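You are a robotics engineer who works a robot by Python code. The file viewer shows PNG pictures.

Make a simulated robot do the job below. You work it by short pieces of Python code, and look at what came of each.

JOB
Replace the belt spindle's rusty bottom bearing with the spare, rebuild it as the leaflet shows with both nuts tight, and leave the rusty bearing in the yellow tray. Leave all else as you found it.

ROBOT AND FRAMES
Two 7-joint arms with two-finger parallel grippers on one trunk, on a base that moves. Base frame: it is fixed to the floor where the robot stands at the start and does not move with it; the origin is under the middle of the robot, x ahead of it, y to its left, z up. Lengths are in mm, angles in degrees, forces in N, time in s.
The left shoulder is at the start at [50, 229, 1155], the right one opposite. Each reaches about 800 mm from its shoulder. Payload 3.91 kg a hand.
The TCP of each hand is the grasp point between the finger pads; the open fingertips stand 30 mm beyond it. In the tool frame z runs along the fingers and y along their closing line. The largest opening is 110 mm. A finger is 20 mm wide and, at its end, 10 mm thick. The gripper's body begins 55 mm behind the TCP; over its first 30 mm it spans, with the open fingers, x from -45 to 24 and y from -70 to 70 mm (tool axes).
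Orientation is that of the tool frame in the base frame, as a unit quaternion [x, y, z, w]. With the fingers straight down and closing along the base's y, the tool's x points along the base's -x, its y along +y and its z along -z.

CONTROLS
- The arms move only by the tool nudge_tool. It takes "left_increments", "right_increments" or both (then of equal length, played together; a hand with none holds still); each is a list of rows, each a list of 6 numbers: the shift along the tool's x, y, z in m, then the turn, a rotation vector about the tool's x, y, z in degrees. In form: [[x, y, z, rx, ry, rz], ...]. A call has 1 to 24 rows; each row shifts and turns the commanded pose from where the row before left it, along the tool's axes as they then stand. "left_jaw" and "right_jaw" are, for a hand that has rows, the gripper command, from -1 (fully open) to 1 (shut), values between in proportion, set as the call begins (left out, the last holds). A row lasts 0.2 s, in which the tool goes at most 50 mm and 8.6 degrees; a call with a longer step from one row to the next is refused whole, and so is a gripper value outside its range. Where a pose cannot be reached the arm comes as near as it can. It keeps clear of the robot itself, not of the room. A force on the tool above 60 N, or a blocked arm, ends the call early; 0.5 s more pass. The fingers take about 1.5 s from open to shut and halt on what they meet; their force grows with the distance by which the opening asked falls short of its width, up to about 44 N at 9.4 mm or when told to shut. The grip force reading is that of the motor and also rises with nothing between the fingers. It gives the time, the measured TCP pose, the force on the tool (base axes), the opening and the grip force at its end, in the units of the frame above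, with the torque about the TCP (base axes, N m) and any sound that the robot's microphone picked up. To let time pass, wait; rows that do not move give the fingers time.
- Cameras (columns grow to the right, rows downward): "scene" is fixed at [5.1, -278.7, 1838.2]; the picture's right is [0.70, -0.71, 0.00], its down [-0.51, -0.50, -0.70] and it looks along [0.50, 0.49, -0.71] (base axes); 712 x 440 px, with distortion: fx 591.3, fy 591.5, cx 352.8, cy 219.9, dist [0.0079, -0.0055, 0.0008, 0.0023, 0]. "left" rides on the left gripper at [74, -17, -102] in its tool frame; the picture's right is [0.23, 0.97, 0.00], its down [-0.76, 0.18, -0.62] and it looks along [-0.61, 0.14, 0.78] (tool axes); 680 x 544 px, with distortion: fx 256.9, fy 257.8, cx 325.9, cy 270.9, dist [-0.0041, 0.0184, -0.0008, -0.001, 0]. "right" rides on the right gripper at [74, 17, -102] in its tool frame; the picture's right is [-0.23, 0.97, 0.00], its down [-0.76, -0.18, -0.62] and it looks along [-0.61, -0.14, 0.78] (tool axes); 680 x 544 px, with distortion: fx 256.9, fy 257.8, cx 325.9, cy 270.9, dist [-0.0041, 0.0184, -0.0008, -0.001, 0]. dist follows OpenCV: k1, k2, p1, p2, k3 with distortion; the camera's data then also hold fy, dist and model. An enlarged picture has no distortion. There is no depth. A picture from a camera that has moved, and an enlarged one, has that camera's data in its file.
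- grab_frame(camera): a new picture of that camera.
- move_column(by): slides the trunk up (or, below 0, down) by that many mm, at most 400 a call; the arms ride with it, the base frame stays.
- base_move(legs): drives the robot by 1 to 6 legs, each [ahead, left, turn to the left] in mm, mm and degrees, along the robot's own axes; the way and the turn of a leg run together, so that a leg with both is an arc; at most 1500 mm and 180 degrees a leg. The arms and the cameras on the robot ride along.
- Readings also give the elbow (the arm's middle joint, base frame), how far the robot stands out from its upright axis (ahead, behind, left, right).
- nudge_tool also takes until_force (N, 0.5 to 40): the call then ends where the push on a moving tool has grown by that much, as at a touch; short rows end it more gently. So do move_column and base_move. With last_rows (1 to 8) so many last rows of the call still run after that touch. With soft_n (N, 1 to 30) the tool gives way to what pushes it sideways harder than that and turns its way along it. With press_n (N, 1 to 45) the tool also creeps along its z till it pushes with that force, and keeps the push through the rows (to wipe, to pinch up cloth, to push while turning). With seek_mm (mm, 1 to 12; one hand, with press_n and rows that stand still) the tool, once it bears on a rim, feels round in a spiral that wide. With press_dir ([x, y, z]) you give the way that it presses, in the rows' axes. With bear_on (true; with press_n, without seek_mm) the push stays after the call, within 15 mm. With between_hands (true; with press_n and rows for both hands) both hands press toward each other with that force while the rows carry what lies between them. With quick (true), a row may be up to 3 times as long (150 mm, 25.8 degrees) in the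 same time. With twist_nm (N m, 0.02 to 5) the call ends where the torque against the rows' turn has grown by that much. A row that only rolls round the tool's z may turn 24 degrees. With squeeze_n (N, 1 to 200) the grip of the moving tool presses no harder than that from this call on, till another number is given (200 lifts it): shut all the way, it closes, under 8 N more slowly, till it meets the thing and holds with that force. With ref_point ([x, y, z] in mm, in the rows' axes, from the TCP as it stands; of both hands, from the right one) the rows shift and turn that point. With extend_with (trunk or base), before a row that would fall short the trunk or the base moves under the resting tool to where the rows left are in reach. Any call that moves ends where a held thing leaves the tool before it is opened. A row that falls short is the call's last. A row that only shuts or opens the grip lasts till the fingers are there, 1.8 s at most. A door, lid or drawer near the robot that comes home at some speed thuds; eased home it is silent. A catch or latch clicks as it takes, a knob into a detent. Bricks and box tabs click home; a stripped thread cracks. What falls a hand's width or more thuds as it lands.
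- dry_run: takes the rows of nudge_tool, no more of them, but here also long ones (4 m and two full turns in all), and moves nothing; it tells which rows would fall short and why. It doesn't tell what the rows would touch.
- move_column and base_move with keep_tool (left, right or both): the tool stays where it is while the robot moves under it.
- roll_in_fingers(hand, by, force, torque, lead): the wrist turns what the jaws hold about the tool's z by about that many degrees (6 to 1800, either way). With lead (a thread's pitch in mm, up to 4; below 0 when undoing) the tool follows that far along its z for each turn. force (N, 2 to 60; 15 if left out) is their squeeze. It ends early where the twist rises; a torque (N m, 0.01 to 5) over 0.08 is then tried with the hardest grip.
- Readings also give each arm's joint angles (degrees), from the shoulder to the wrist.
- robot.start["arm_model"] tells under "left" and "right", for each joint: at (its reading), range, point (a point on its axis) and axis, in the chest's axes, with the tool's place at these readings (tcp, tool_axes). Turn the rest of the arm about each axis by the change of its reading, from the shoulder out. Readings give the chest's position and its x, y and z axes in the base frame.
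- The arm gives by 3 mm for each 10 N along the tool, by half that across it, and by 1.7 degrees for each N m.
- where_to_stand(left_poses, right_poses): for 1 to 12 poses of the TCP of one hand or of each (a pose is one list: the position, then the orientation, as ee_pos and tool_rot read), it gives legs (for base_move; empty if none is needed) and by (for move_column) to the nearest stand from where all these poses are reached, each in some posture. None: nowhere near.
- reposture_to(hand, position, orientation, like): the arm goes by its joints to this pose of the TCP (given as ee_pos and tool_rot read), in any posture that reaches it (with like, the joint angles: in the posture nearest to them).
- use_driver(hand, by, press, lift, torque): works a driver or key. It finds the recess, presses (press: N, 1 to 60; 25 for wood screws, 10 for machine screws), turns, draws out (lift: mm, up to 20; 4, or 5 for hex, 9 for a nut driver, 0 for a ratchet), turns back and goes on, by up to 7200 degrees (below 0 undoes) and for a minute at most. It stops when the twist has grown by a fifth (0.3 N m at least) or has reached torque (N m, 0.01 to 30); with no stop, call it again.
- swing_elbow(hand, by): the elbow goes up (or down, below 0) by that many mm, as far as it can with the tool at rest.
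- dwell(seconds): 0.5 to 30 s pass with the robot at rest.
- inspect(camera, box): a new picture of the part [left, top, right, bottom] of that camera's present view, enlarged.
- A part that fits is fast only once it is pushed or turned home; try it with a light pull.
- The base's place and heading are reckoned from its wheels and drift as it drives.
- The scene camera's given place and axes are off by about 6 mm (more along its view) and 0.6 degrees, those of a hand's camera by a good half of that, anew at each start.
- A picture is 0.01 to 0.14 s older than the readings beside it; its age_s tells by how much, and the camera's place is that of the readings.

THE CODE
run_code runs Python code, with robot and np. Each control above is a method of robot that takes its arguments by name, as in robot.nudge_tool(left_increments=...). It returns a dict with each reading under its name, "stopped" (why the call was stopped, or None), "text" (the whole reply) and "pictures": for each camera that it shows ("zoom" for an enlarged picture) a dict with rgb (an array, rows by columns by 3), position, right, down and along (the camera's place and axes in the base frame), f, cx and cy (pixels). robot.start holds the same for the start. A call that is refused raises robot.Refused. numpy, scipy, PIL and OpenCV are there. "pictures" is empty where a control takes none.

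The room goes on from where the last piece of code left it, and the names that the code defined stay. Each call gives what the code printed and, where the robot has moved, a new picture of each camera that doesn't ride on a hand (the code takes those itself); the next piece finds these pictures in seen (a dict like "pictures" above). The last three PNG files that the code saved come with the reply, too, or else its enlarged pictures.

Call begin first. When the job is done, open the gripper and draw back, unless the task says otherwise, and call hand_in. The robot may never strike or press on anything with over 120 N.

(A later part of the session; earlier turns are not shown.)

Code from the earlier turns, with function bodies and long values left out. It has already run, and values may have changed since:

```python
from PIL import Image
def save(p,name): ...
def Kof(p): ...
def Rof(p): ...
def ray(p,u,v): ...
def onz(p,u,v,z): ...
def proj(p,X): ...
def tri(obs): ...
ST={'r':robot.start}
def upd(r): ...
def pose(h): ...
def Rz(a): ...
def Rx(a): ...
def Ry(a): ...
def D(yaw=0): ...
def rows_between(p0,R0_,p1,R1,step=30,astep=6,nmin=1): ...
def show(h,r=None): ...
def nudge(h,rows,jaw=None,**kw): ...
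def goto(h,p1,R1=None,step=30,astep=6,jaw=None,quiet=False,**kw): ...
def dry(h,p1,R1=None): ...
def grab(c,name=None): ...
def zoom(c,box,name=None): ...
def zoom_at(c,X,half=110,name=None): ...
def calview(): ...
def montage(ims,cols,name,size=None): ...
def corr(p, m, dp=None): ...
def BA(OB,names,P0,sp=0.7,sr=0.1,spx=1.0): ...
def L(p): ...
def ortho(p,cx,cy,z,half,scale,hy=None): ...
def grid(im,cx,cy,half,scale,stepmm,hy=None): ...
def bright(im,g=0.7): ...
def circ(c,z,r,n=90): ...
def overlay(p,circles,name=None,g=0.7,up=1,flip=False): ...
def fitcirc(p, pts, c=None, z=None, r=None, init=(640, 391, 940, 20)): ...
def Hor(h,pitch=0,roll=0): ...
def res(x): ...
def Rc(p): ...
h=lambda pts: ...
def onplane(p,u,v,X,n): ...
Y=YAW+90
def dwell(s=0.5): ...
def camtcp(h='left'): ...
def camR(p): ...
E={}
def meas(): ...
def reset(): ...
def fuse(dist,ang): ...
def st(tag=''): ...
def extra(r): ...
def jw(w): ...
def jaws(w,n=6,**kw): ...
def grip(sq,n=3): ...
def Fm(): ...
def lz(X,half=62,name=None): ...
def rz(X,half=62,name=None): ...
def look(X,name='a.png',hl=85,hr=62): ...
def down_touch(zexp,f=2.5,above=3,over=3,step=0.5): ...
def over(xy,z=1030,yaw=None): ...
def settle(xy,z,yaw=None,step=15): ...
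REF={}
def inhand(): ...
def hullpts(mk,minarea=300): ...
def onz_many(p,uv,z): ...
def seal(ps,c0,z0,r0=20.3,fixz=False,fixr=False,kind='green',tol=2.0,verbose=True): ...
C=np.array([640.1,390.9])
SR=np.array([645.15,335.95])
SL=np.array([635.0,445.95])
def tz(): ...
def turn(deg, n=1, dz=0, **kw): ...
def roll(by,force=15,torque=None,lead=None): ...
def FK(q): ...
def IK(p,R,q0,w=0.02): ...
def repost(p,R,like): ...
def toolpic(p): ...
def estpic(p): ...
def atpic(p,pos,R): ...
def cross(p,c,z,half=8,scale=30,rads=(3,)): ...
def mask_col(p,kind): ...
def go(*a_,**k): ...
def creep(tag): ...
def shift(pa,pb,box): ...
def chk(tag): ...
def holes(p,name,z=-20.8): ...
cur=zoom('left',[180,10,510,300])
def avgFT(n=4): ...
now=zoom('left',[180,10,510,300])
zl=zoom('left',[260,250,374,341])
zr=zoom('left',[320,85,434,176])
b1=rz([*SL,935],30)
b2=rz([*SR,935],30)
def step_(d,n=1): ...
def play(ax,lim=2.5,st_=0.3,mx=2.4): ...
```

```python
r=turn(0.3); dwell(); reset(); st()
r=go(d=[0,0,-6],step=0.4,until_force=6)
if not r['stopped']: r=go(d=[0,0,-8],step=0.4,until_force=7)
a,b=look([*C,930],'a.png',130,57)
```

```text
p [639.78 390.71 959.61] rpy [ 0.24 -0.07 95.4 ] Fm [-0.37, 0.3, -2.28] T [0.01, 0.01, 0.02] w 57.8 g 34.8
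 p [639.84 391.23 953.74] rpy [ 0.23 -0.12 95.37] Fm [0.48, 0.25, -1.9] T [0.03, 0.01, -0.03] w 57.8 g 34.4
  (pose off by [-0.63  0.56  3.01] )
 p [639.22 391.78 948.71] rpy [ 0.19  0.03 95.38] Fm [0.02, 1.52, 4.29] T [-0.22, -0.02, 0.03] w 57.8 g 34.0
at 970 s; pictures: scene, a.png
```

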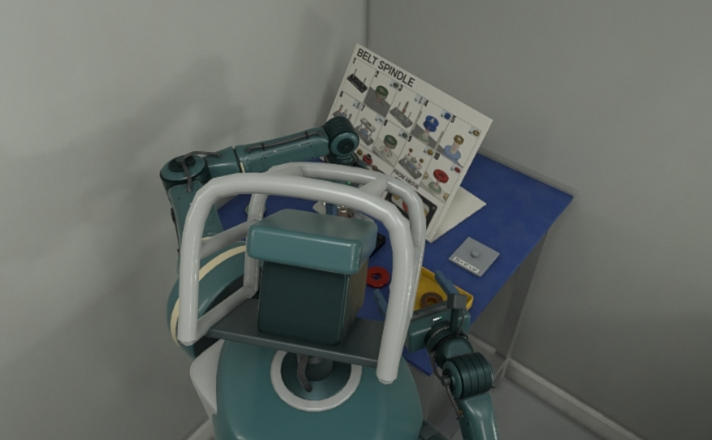

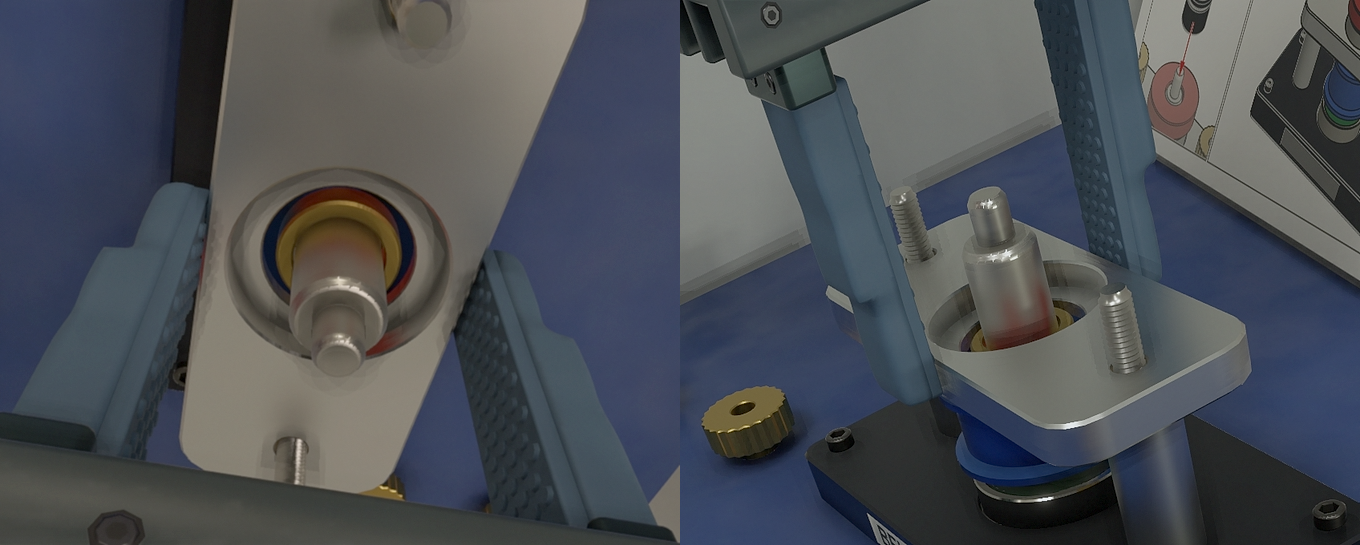

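```python
jaws(76); reset(); go(d=[0,0,10],step=5); settle(C,985)
a,b=look([*C,930],'a.png',110,55)
montage([bright(REF['plate_on'][0]['rgb'],.75),bright(a['rgb'],.75)],2,'b.png')
over((544.6,590.6),1020); jaws(62); settle((544.6,590.6),930); print(ST['r']['left_joint angles'],ST['r']['left_elbow'],ST['r']['stands out'])
settle((544.6,590.6),898.2,step=8)
x=seal([toolpic(inhand())],(0,0),-24.2,20.8,fixr=True)
```

```text
jaws p [639.22 391.78 948.71] rpy [ 0.19  0.03 95.38] Fm [0.03, -0.03, -0.02] T [-0.03, 0.01, 0.01] w 75.6 g 0.1
  (pose off by [-0.34 -0.19 -3.32] )
 p [638.76 391.59 955.48] rpy [-0.13  0.02 95.4 ] Fm [-0.31, -0.32, -0.01] T [-0.04, -0.03, 0.0] w 75.6 g 0.0
 p [640.66 390.72 985.22] rpy [ 0.05 -0.03 95.35] Fm [0.25, 0.18, 0.21] T [0.04, -0.02, -0.03] w 75.6 g 0.1
jaws p [ 544.62  589.94 1021.57] rpy [ 0.1  -0.06 95.34] Fm [0.08, -0.1, 0.16] T [0.02, -0.01, -0.01] w 61.9 g 0.2
 p [544.76 590.53 929.82] rpy [ 0.07 -0.05 95.33] Fm [0.02, -0.17, -0.07] T [0.01, 0.0, 0.0] w 61.9 g 0.1
[62.7, 91.8, -70.1, 85.3, 91.4, -82.7, 89.0] [254.1, 539.4, 1155.9] [417.0, 295.0, 640.0, 345.0]
 p [544.79 590.74 897.84] rpy [-0.04  0.04 95.22] Fm [0.03, -0.21, -0.16] T [0.03, 0.0, 0.01] w 61.9 g 0.1
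seal [ -0.63  -0.78 -23.01  20.8 ] [736] 0.07
at 988 s; pictures: scene, a.png, b.png
```

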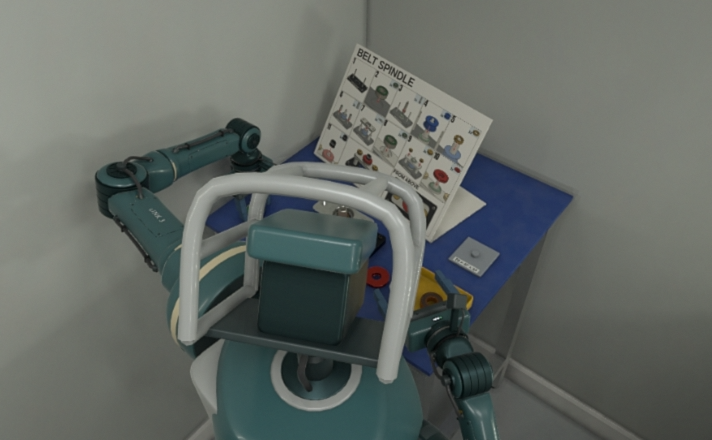

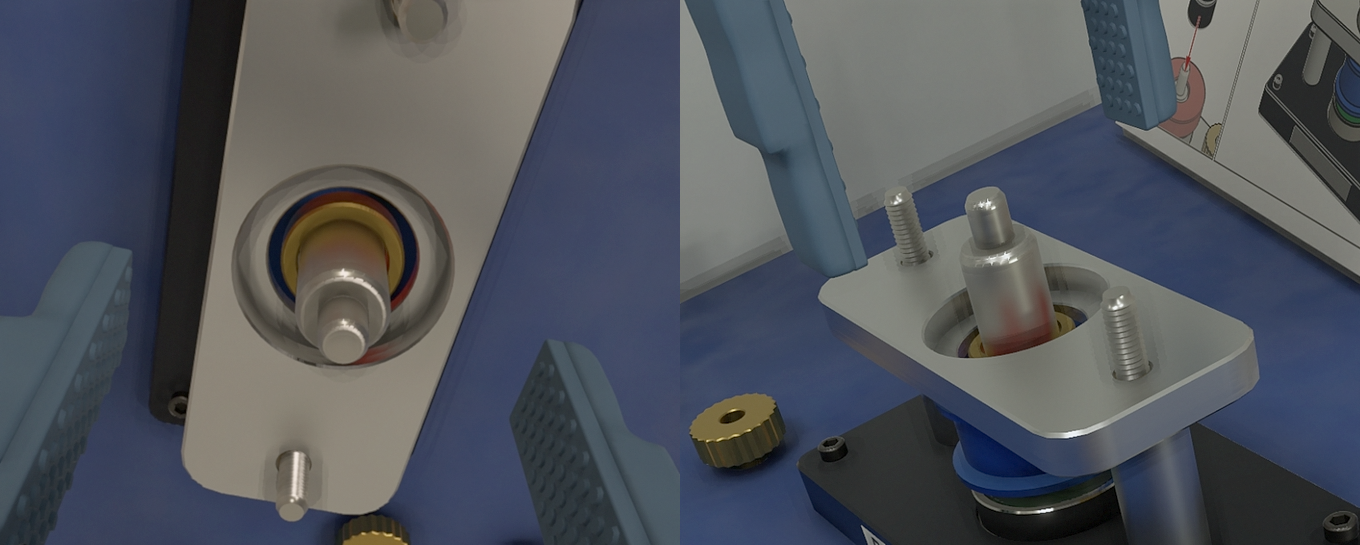

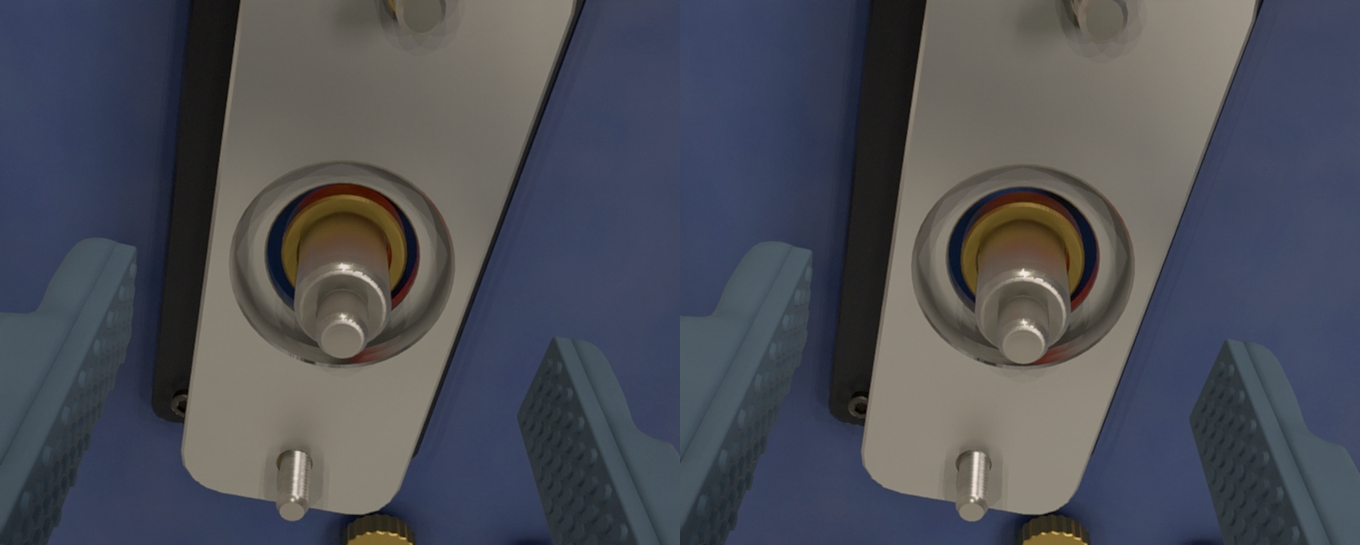

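```python
go(d=[-0.9,-0.9,1.1])
grip(25)
go(d=[0,0,4],step=0.7); x1=seal([toolpic(inhand())],(0,0),-24.2,20.8,fixr=True); dwell(1.5); x2=seal([toolpic(inhand())],(0,0),-24.2,20.8,fixr=True)
go(d=[0,0,15],step=3); go([544,590,1010],step=8)
go([*C,1010],D(Y),step=10); settle(C,1005)
x=seal([toolpic(inhand())],(0,0),-24.2,20.8,fixr=True)
a,b=look([*C,950],'a.png',85,45)
```

```text
p [544.   589.77 898.88] rpy [-0.07  0.06 95.18] Fm [0.17, 0.39, 0.33] T [0.04, 0.03, 0.01] w 61.9 g 0.0
grip p [544.   589.77 898.88] rpy [-0.07  0.06 95.18] Fm [-0.26, -0.18, 0.01] T [-0.01, -0.02, 0.02] w 46.2 g 26.5
 p [543.89 589.8  902.82] rpy [-0.08  0.08 95.14] Fm [0.25, 0.25, -1.07] T [-0.03, -0.05, 0.04] w 46.2 g 25.7
seal [  0.25   0.58 -24.55  20.8 ] [726] 0.08
seal [  0.19   0.8  -24.91  20.8 ] [723] 0.07
 p [544.02 589.81 917.75] rpy [-0.1   0.1  95.12] Fm [-0.29, 0.23, -0.73] T [-0.02, 0.02, -0.01] w 46.2 g 25.4
 p [ 543.51  590.14 1009.62] rpy [-0.12  0.12 95.1 ] Fm [0.07, -0.21, -0.73] T [-0.02, 0.0, -0.01] w 46.2 g 25.7
 p [ 640.89  391.39 1008.97] rpy [ 0.04 -0.11 95.35] Fm [-0.37, 0.07, -1.3] T [-0.01, 0.01, -0.01] w 46.2 g 25.7
 p [ 639.89  390.92 1005.35] rpy [ 0.   -0.05 95.33] Fm [-0.43, -0.34, -1.43] T [0.01, 0.01, 0.03] w 46.2 g 26.4
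seal [  0.22   0.67 -24.71  20.8 ] [725] 0.08
at 1007 s; pictures: scene, a.png
```

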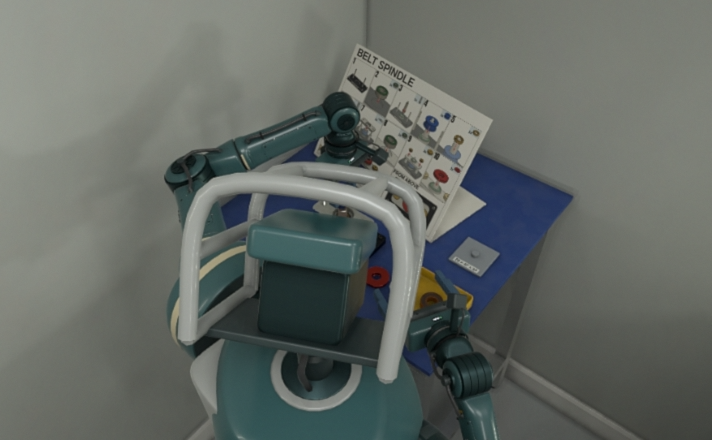

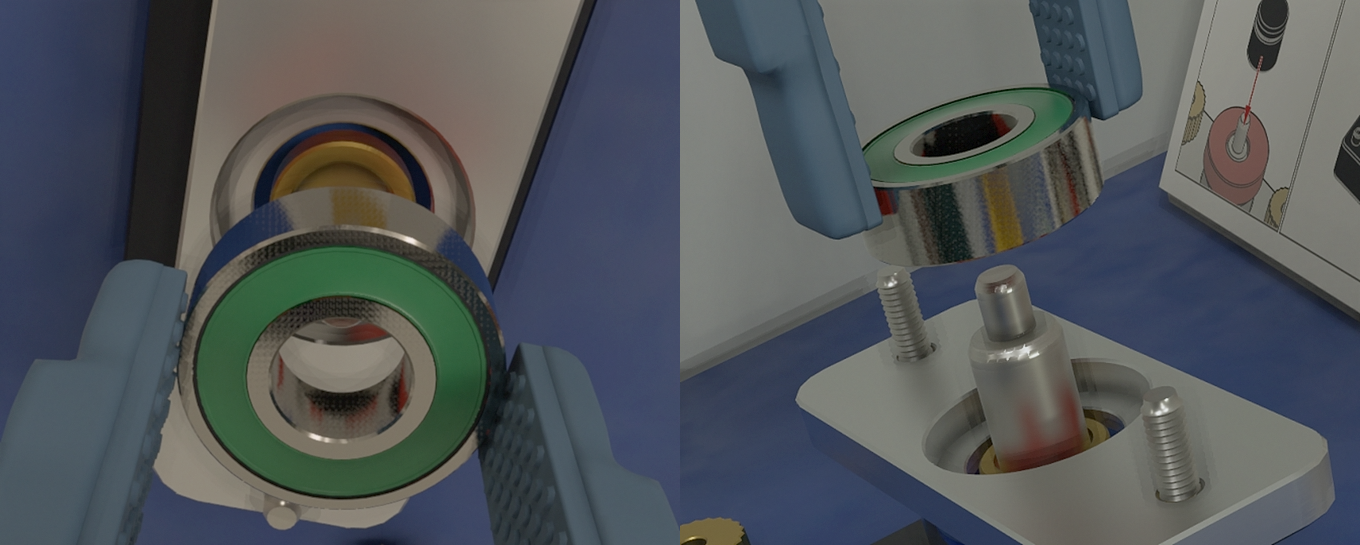

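```python
settle((639.6,391.0),984.5,step=3)
ih=zoom('left',[265,175,379,266]); tp=toolpic(ih); zst=955.5-E['p'][2]
montage([cross(tp,x[:2],x[2],14,22,(10,13.8)),cross(tp,x[:2],zst,14,22,(3.8,))],2,'a.png')
```

```text
p [639.68 391.18 984.3 ] rpy [ 0.03 -0.04 95.33] Fm [0.13, -0.31, -1.1] T [-0.02, 0.05, -0.02] w 46.2 g 25.8
at 1010 s; pictures: scene, a.png
```

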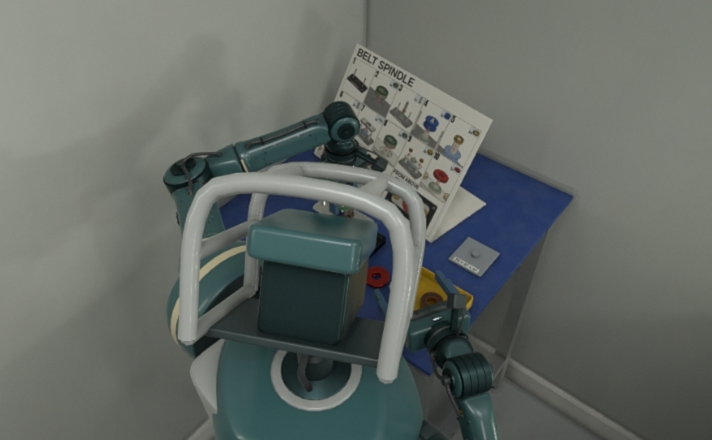

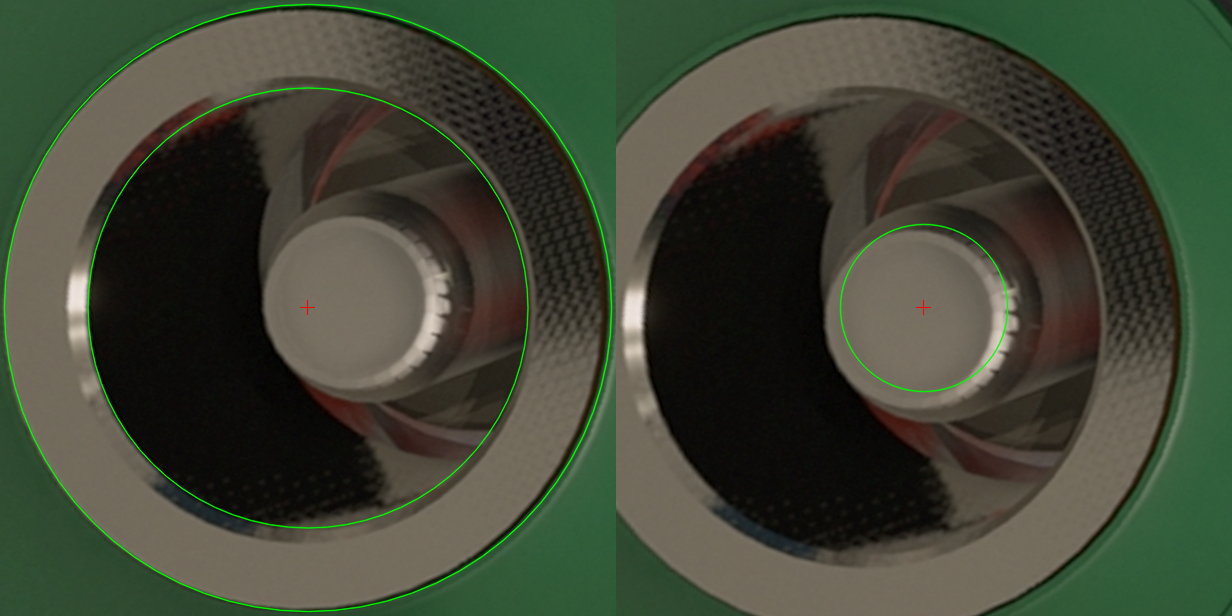

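```python
go(d=[-0.4,0.3,0])
r=go(d=[0,0,-8],step=0.4,until_force=4)
if not r['stopped']: r=go(d=[0,0,-8],step=0.6,until_force=4)
a,b=look([*C,935],'a.png',85,45)
```

```text
p [639.43 391.53 984.17] rpy [ 0.04 -0.07 95.34] Fm [0.18, 0.22, -1.08] T [0.02, -0.01, 0.02] w 46.2 g 26.0
 p [639.43 391.41 976.24] rpy [ 0.06 -0.11 95.35] Fm [-0.64, 0.53, -1.17] T [0.0, 0.04, 0.0] w 46.2 g 25.8
 p [639.34 391.42 967.99] rpy [ 0.07 -0.13 95.36] Fm [-0.48, 0.35, -0.99] T [0.01, 0.01, 0.02] w 46.2 g 25.8
at 1020 s; pictures: scene, a.png
```

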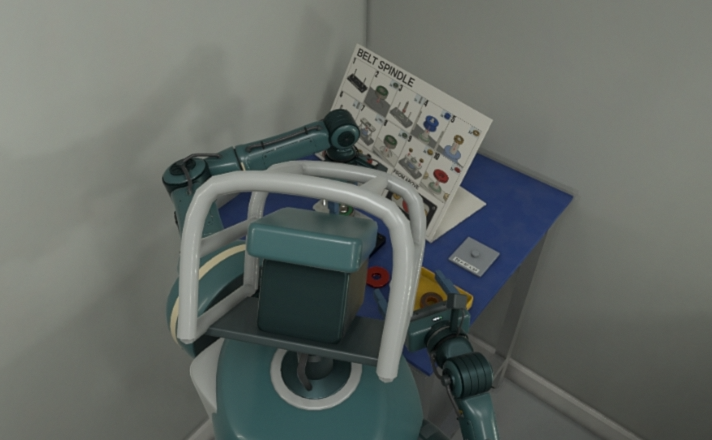

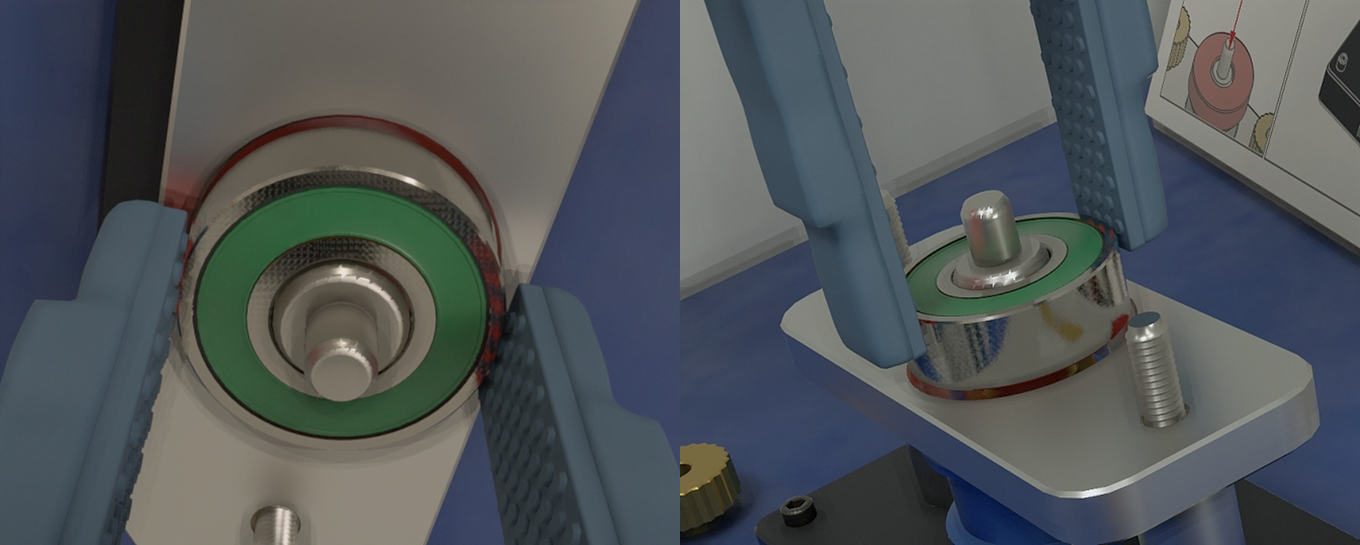

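```python
go(d=[0,-0.6,0])
r=go(d=[0,0,-9.5],step=0.4,until_force=6)
if not r['stopped']: r=go(d=[0,0,-3],step=0.3,until_force=6)
print(seal([toolpic(inhand())],(0,0),-24.2,20.8,fixr=True))
a,b=look([*C,935],'a.png',85,45)
```

```text
p [639.33 390.75 967.73] rpy [ 0.06 -0.14 95.36] Fm [-0.31, 1.05, -0.53] T [0.05, -0.03, 0.0] w 46.2 g 26.3
 p [639.38 390.75 958.25] rpy [ 0.03 -0.13 95.35] Fm [-0.44, 0.84, 0.97] T [-0.02, -0.02, 0.02] w 46.2 g 26.2
  (pose off by [ 0.14 -0.02  3.08] )
 p [639.51 390.73 958.29] rpy [-0.03 -0.13 95.37] Fm [-0.56, 0.28, 5.98] T [0.02, -0.05, -0.02] w 46.2 g 25.8
seal [  0.14   0.84 -25.07  20.8 ] [664] 0.06
[  0.14   0.84 -25.07  20.8 ]
at 1029 s; pictures: scene, a.png
```

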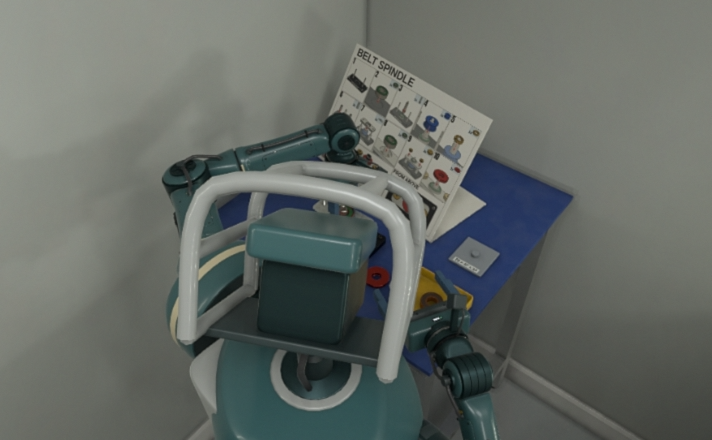

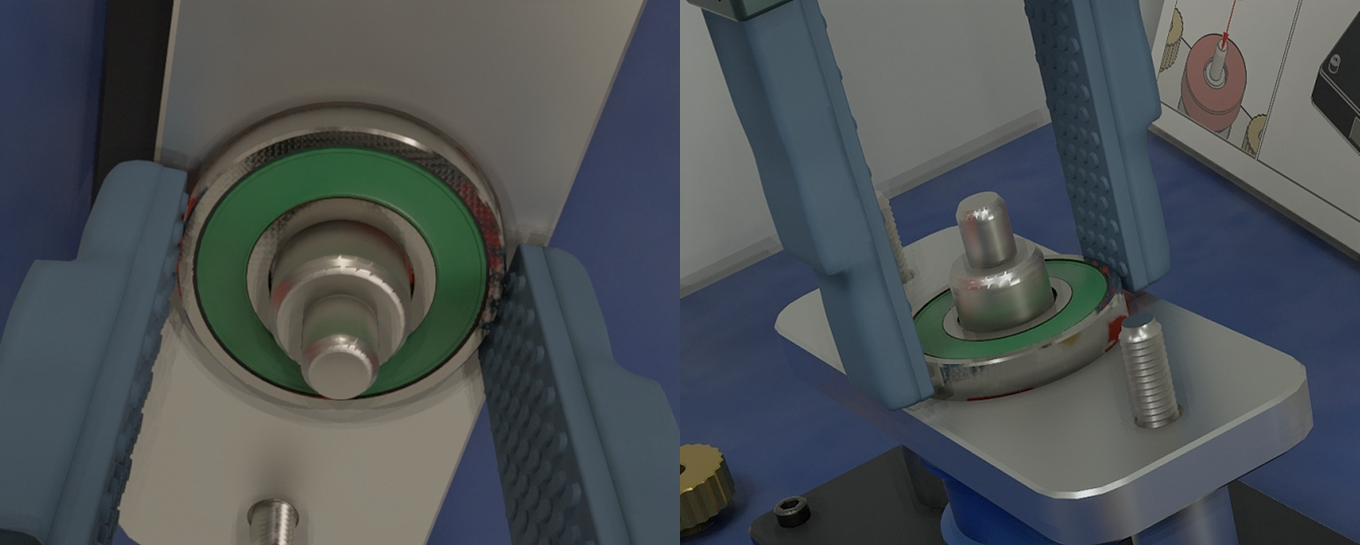

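```python
step_([0,0,2.5],3); jaws(62); reset(); go(d=[0,0,10],step=5); settle(C,1000)
a,b=look([*C,935],'a.png',110,55)
seal([a],C,934.3,20.84,fixr=True); seal([REF['top'][0]],C,934.3,20.84,fixr=True)
montage([bright(REF['top'][0]['rgb'],.75),bright(a['rgb'],.75)],2,'b.png')
over((516,521),1010); jaws(44); settle((516,521),925); settle((516,521),897.2,step=8)
def nutview(name=None,z=-22.5):
    ih=zoom('left',[265,165,379,256]); im=cross(toolpic(ih),(0,0),z,17,18,(4.4,15))
    if name: Image.fromarray(im).save(name)
    return im
montage([cross(toolpic(REF['nutR_hand']),(0,0),-24,17,18,(4.4,15)),nutview()],2,'c.png')
```

```text
jaws p [639.51 390.73 958.29] rpy [-0.03 -0.13 95.37] Fm [0.06, -0.06, -0.02] T [0.02, 0.01, 0.0] w 62.3 g 0.0
 p [639.52 390.57 968.08] rpy [ 0.01 -0.   95.47] Fm [-0.33, -0.08, -0.2] T [-0.03, 0.01, 0.02] w 62.3 g 0.0
 p [ 640.04  391.15 1000.25] rpy [-0.03  0.05 95.37] Fm [0.43, -0.58, -0.18] T [0.0, 0.01, 0.03] w 62.3 g 0.1
seal [640.34 392.   935.61  20.84] [506] 0.08
seal [640.11 391.06 934.35  20.84] [504] 0.08
jaws p [ 515.18  521.77 1010.05] rpy [ 0.06  0.06 95.38] Fm [0.01, -0.03, -0.04] T [0.01, -0.02, -0.04] w 44.2 g 0.1
 p [515.95 521.31 924.8 ] rpy [ 0.    0.01 95.39] Fm [-0.03, 0.11, -0.1] T [0.01, 0.02, 0.0] w 44.2 g 0.0
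 p [515.93 521.11 897.21] rpy [ 0.01  0.01 95.32] Fm [-0.16, 0.27, 0.22] T [0.01, 0.0, -0.02] w 44.2 g 0.0
at 1047 s; pictures: scene, a.png, b.png, c.png
```

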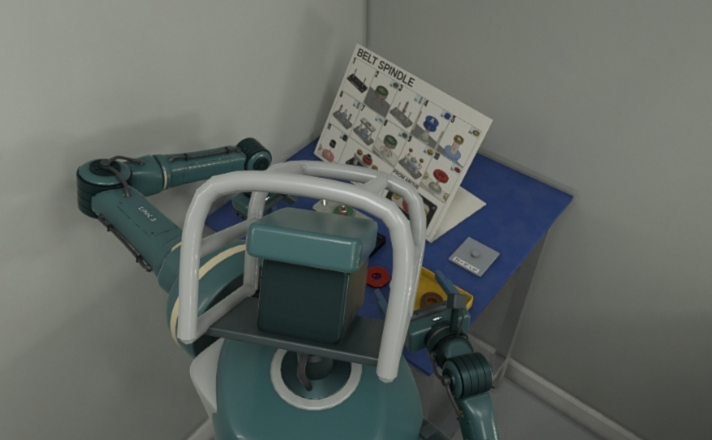

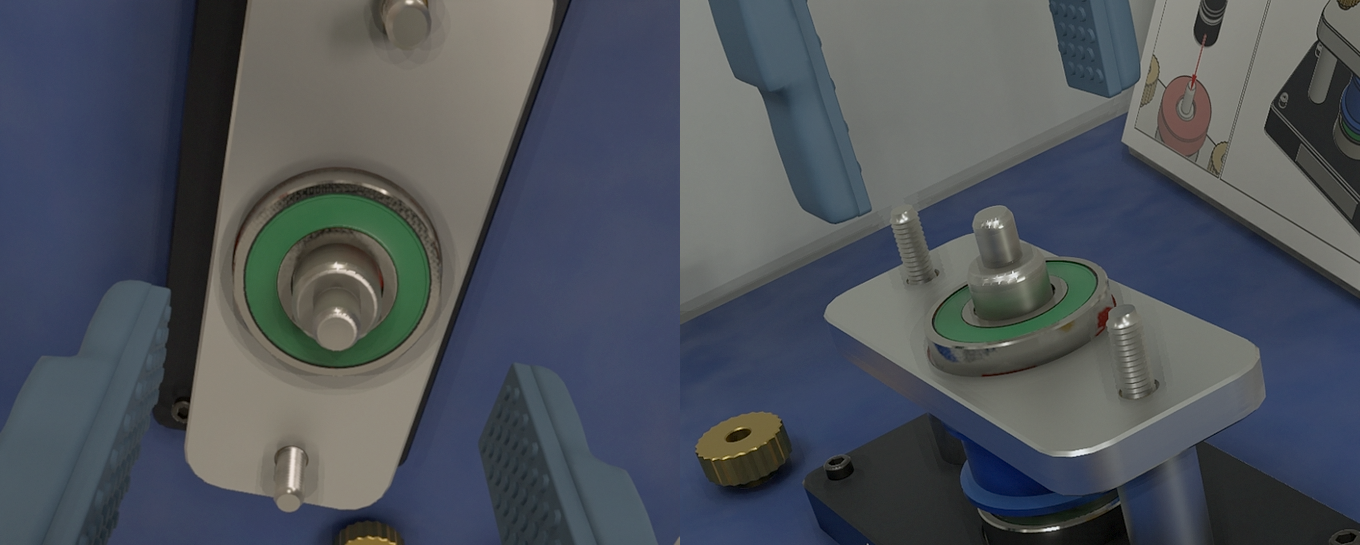

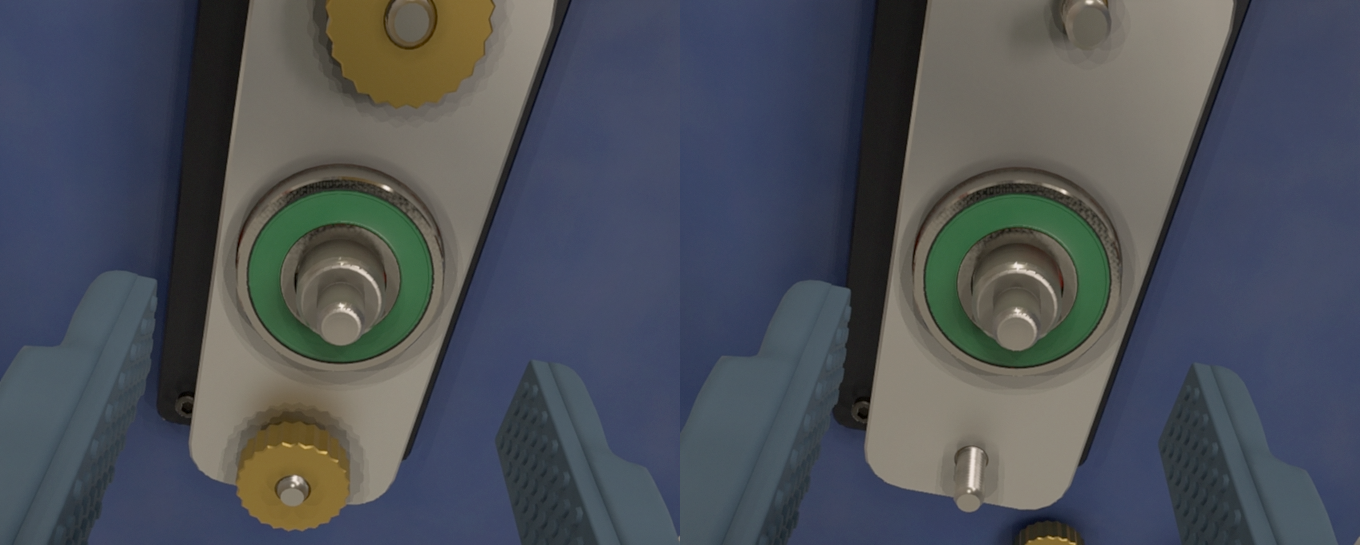

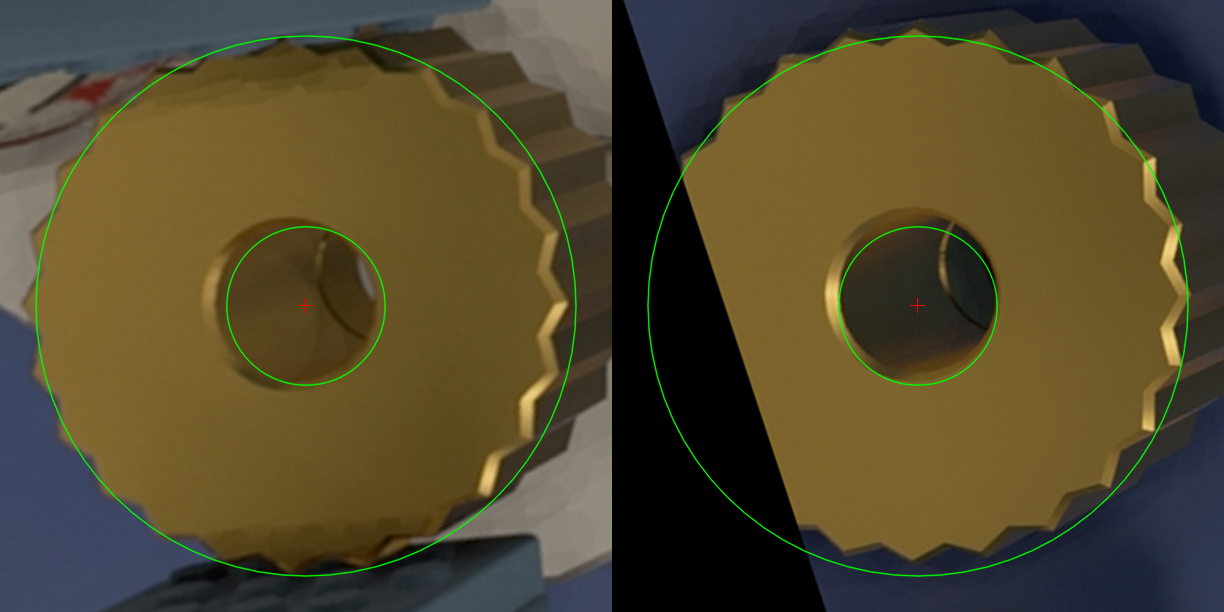

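```python
go(d=[0.3,0.2,0])
grip(25)
go(d=[0,0,4],step=0.7); i0=inhand(); dwell(1); print(shift(i0,inhand(),(300,230,430,400)))
go(d=[0,0,15],step=3); go([516,521,1020],step=10)
go([*SR,1020],D(Y),step=12); settle(SR,1018)
print(shift(i0,inhand(),(300,230,430,400)))
ih=zoom('left',[265,135,409,250]); tp=toolpic(ih)
montage([nutview(),cross(tp,(0,0),944.7-E['p'][2],17,18,(3,))],2,'c.png')
```

```text
p [515.96 521.18 897.03] rpy [ 0.03  0.   95.33] Fm [-0.11, 0.2, -0.04] T [0.0, -0.03, 0.0] w 44.2 g 0.1
grip p [515.96 521.18 897.03] rpy [ 0.03  0.   95.33] Fm [-0.09, -0.04, 0.11] T [-0.02, 0.0, 0.01] w 28.9 g 26.2
 p [516.02 520.98 901.03] rpy [ 0.36 -0.34 94.9 ] Fm [-0.17, 0.2, -0.57] T [0.0, 0.02, 0.02] w 28.9 g 25.0
(0, 0, 1.0)
 p [516.17 520.7  916.02] rpy [ 0.34 -0.33 94.88] Fm [0.43, 0.1, -0.77] T [0.01, 0.04, 0.0] w 28.9 g 25.7
 p [ 515.3   520.43 1020.77] rpy [ 0.27 -0.3  94.87] Fm [0.12, -0.02, -0.99] T [-0.02, -0.01, 0.01] w 28.9 g 25.4
 p [ 645.95  336.07 1020.56] rpy [-0.06 -0.   95.31] Fm [0.03, -0.01, -0.99] T [-0.01, 0.01, 0.03] w 28.9 g 25.5
 p [ 645.39  335.98 1018.42] rpy [-0.  -0.  95.3] Fm [0.41, -0.13, -0.78] T [-0.01, -0.05, 0.0] w 28.9 g 25.5
(0, 0, 0.86)
at 1066 s; pictures: scene, c.png
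```

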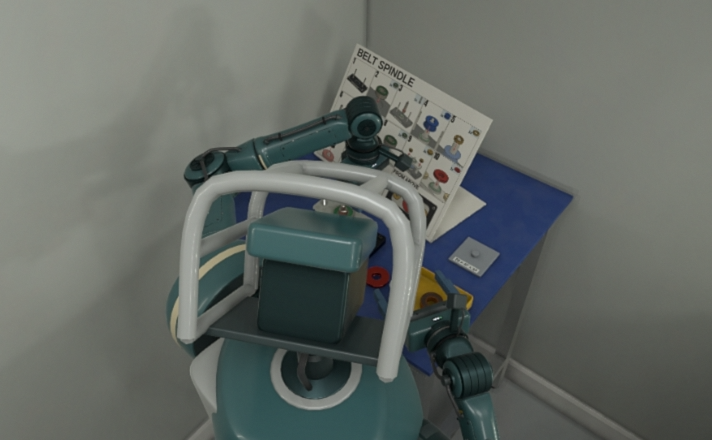

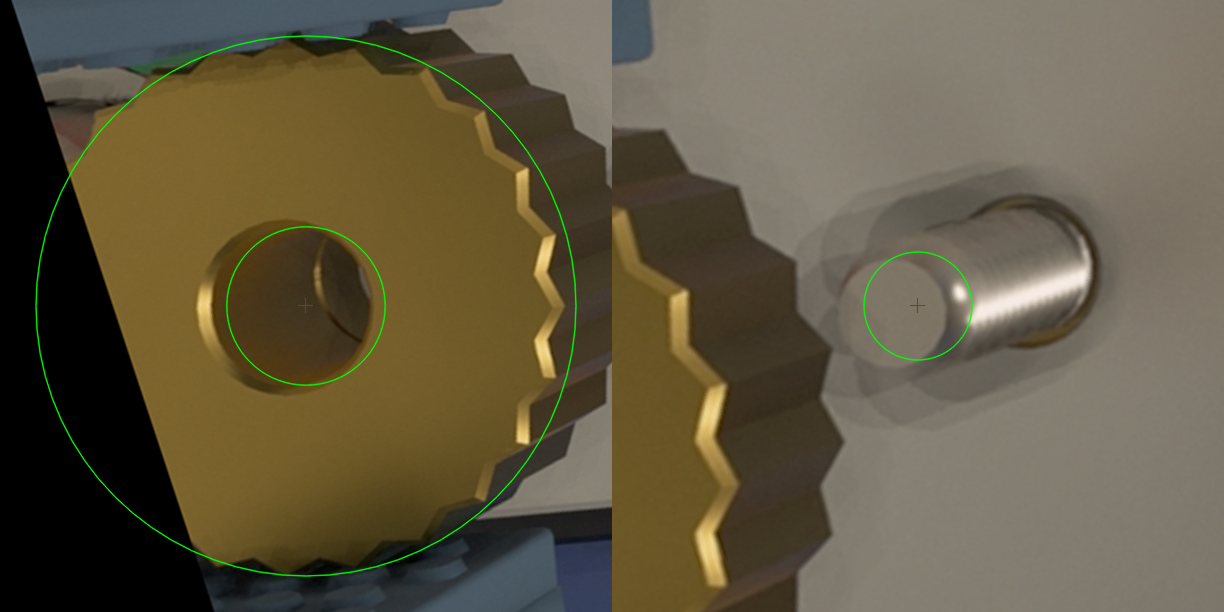

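```python
go(d=[-0.4,0.3,-33],step=4)
r=go(d=[0,0,-8],step=0.4,until_force=3)
if not r['stopped']: r=go(d=[0,0,-9],step=0.4,until_force=3)
a,b=look([*SR,945],'a.png',70,40)
```

```text
p [645.17 336.18 985.34] rpy [-0.02 -0.01 95.3 ] Fm [-0.01, 0.0, -0.41] T [0.02, -0.02, 0.02] w 28.9 g 25.6
   >> stopped in row 16 (left hand): the force on the tool changed by as much as was asked; the commanded pose now lies on the row's line, as far along as the tool got ["stopped in row 16 (left hand): the force on the tool changed by as much as was asked; the commanded pose now lies on the row's line, as far along as the tool got"]
 p [644.71 337.5  979.52] rpy [ 0.03 -0.01 95.29] Fm [-0.39, 0.28, -0.79] T [0.05, 0.0, -0.02] w 28.9 g 24.9
at 1073 s; pictures: scene, a.png
```

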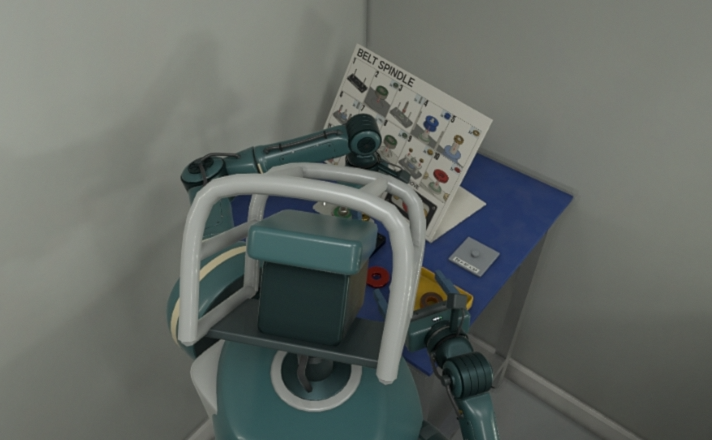

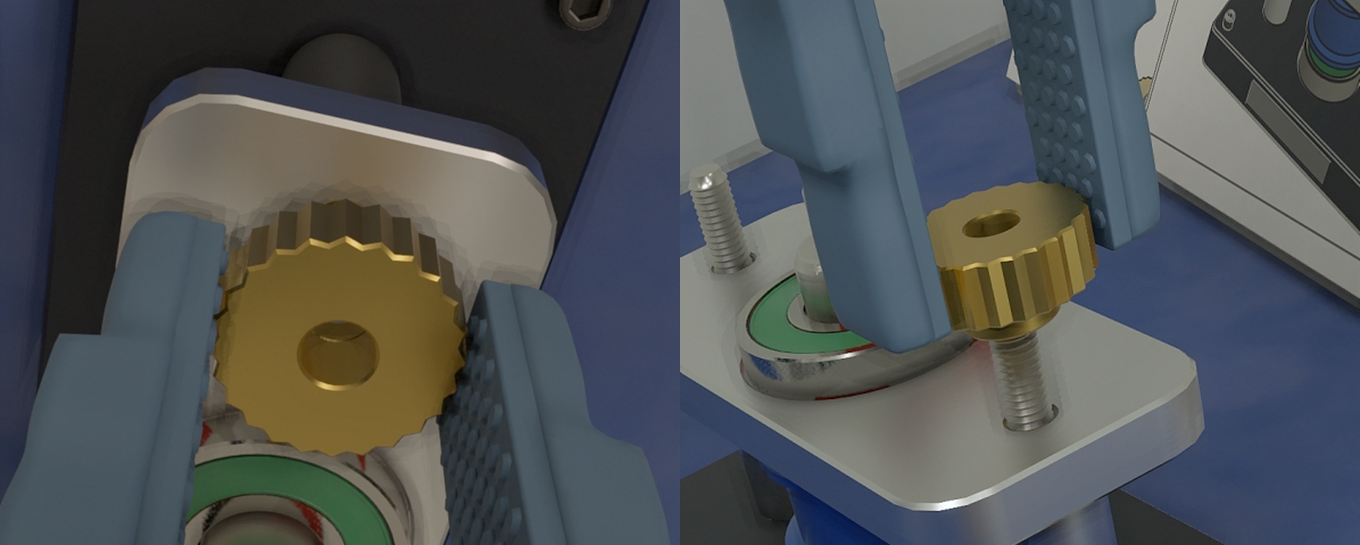

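```python
r=nudge('left',[[0]*6]*12,press_n=4,seek_mm=2); extra(r); print({k:v for k,v in r.items() if not k.startswith(('left_','right_','chest','stands','trunk','robot')) and k not in('text','pictures')}); show('left')
reset(); st()
a,b=look([*SR,945],'a.png',70,40)
```

```text
>> None ['the left tool went since the first touch: [-0.4, 0.7, -0.7]']
{'stopped': None, 't': 1090.8, "left joints allow a turn about the tool's z of": [300.0, -40.0], 'the left tool went since the first touch': [-0.4, 0.7, -0.7]}
left p [644.1 337.9 967.3] rpy [-0.45  0.68 97.05] F [1.7, -0.1, 2.1] T [0.05, -0.08, -0.01] w 28.5 g 24.6 stop None
 p [644.07 337.74 967.16] rpy [-0.56  0.66 97.07] Fm [2.63, 0.05, 2.67] T [0.04, 0.0, -0.04] w 28.5 g 25.0
at 1091 s; pictures: scene, a.png
```

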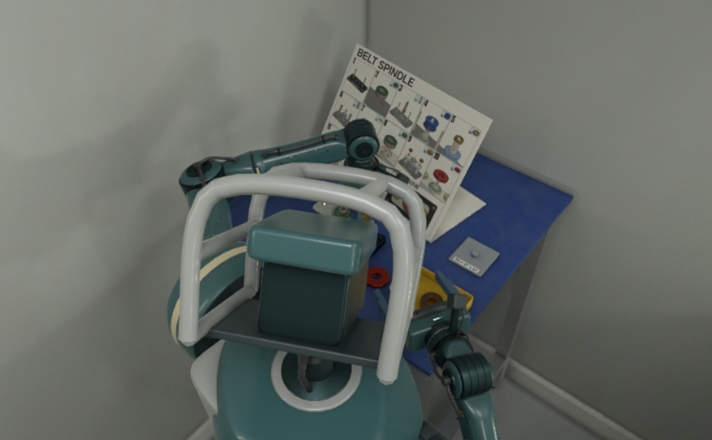

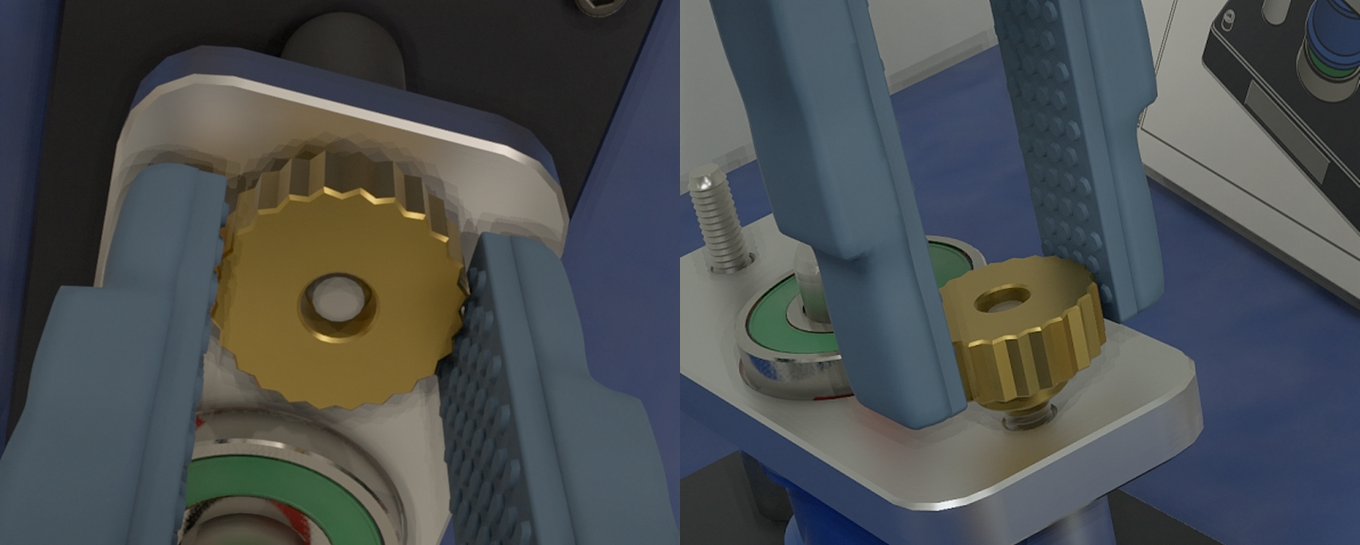

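```python
jaws(42); reset(); settle(SR,972,yaw=Y,step=3)
zz=zoom('left',[265,155,409,270]); tp=toolpic(zz)
montage([cross(tp,(0,0),947.5-E['p'][2],17,18,(4.4,15)),cross(tp,(0,0),944.7-E['p'][2],17,18,(3,))],2,'c.png')
b=rz([*SR,940],40,'a.png')
```

```text
jaws p [644.07 337.74 967.16] rpy [-0.56  0.66 97.07] Fm [-0.02, -0.03, 0.12] T [0.01, -0.02, 0.01] w 43.0 g 0.3
 p [645.15 335.33 971.81] rpy [ 0.08 -0.04 95.25] Fm [-0.07, 0.46, -0.07] T [0.02, -0.02, 0.02] w 43.0 g 0.0
at 1096 s; pictures: scene, c.png, a.png
```

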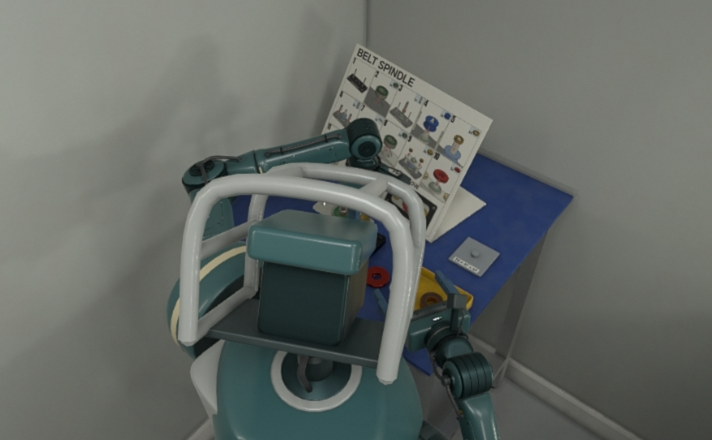

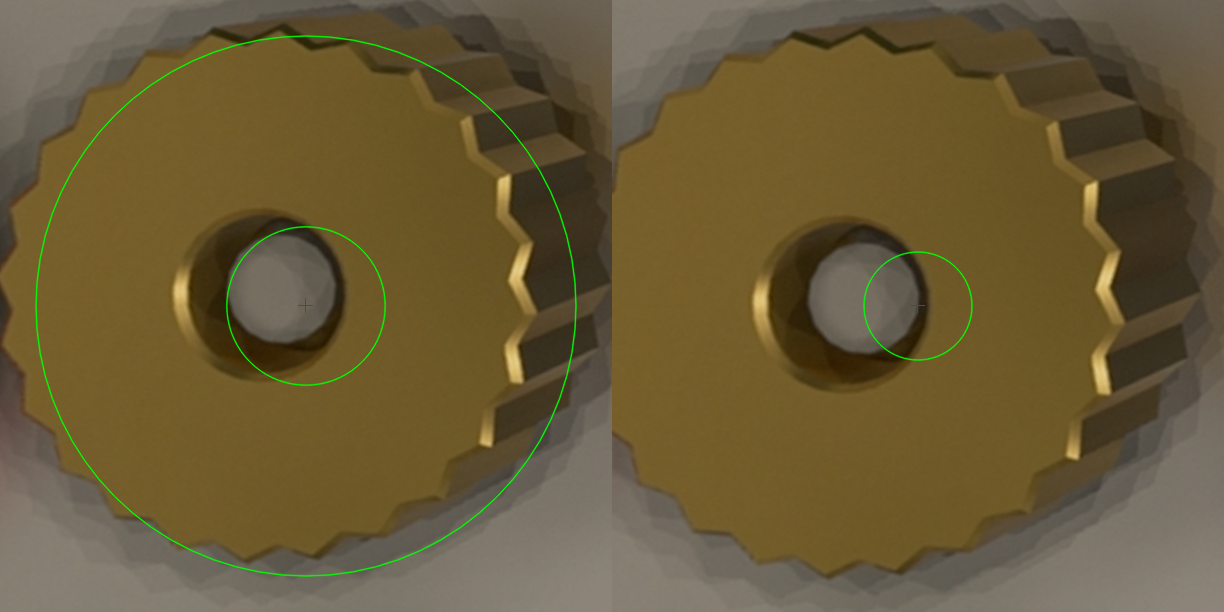

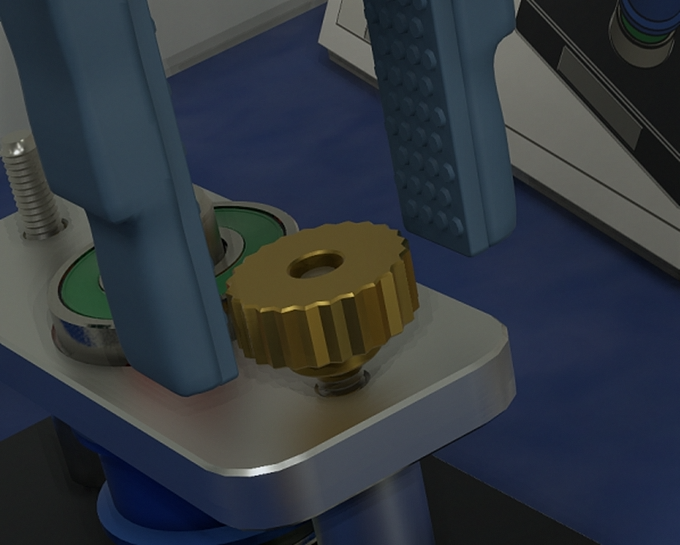

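```python
def studview(z=944.7):
    zz=zoom('left',[265,150,409,265]); ep=estpic(zz); return cross(ep,E['p'][:2],z,10,24,(3,))
ims=[studview()]; print(E['p'],meas()[0])
go(d=[0,1.2,0])
for yw in (5,-85):
    go(R1=D(yw)); ims.append(studview()); print(meas()[0])
go(R1=D(Y)); ims.append(studview()); print(meas()[0])
montage(ims,2,'c.png')
```

```text
[645.15 335.33 971.81] [645.15 334.2  971.45]
 p [645.05 336.53 971.64] rpy [ 0.12 -0.06 95.21] Fm [-0.38, 0.08, 0.12] T [0.01, -0.02, 0.0] w 43.0 g 0.1
 p [644.4  336.75 971.73] rpy [ 0.02 -0.12  5.16] Fm [0.55, 0.27, 0.29] T [-0.02, -0.04, 0.0] w 43.0 g 0.0
[644.33 336.78 971.74]
 p [644.12 337.19 970.82] rpy [ -0.04  -0.18 -85.08] Fm [-0.51, -0.19, -0.2] T [0.02, 0.0, 0.01] w 43.0 g 0.0
[644.09 337.24 970.72]
   >> None ['left hand out of reach, approached as far as the arm can: row 19 (row 19: joint 7 at its end (1 is at the shoulder); short by 2.0 mm and 8.0 degrees)']
   >> None ['left hand out of reach, approached as far as the arm can: row 1 (row 1: joint 7 at its end (1 is at the shoulder); short by 1.0 mm and 7.0 degrees)']
 p [642.62 338.78 970.26] rpy [  0.06  -0.16 151.26] Fm [0.35, -0.32, -0.06] T [0.03, 0.04, 0.01] w 43.0 g 0.1
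[642.57 338.83 970.24]
at 1110 s; pictures: scene, c.png
```

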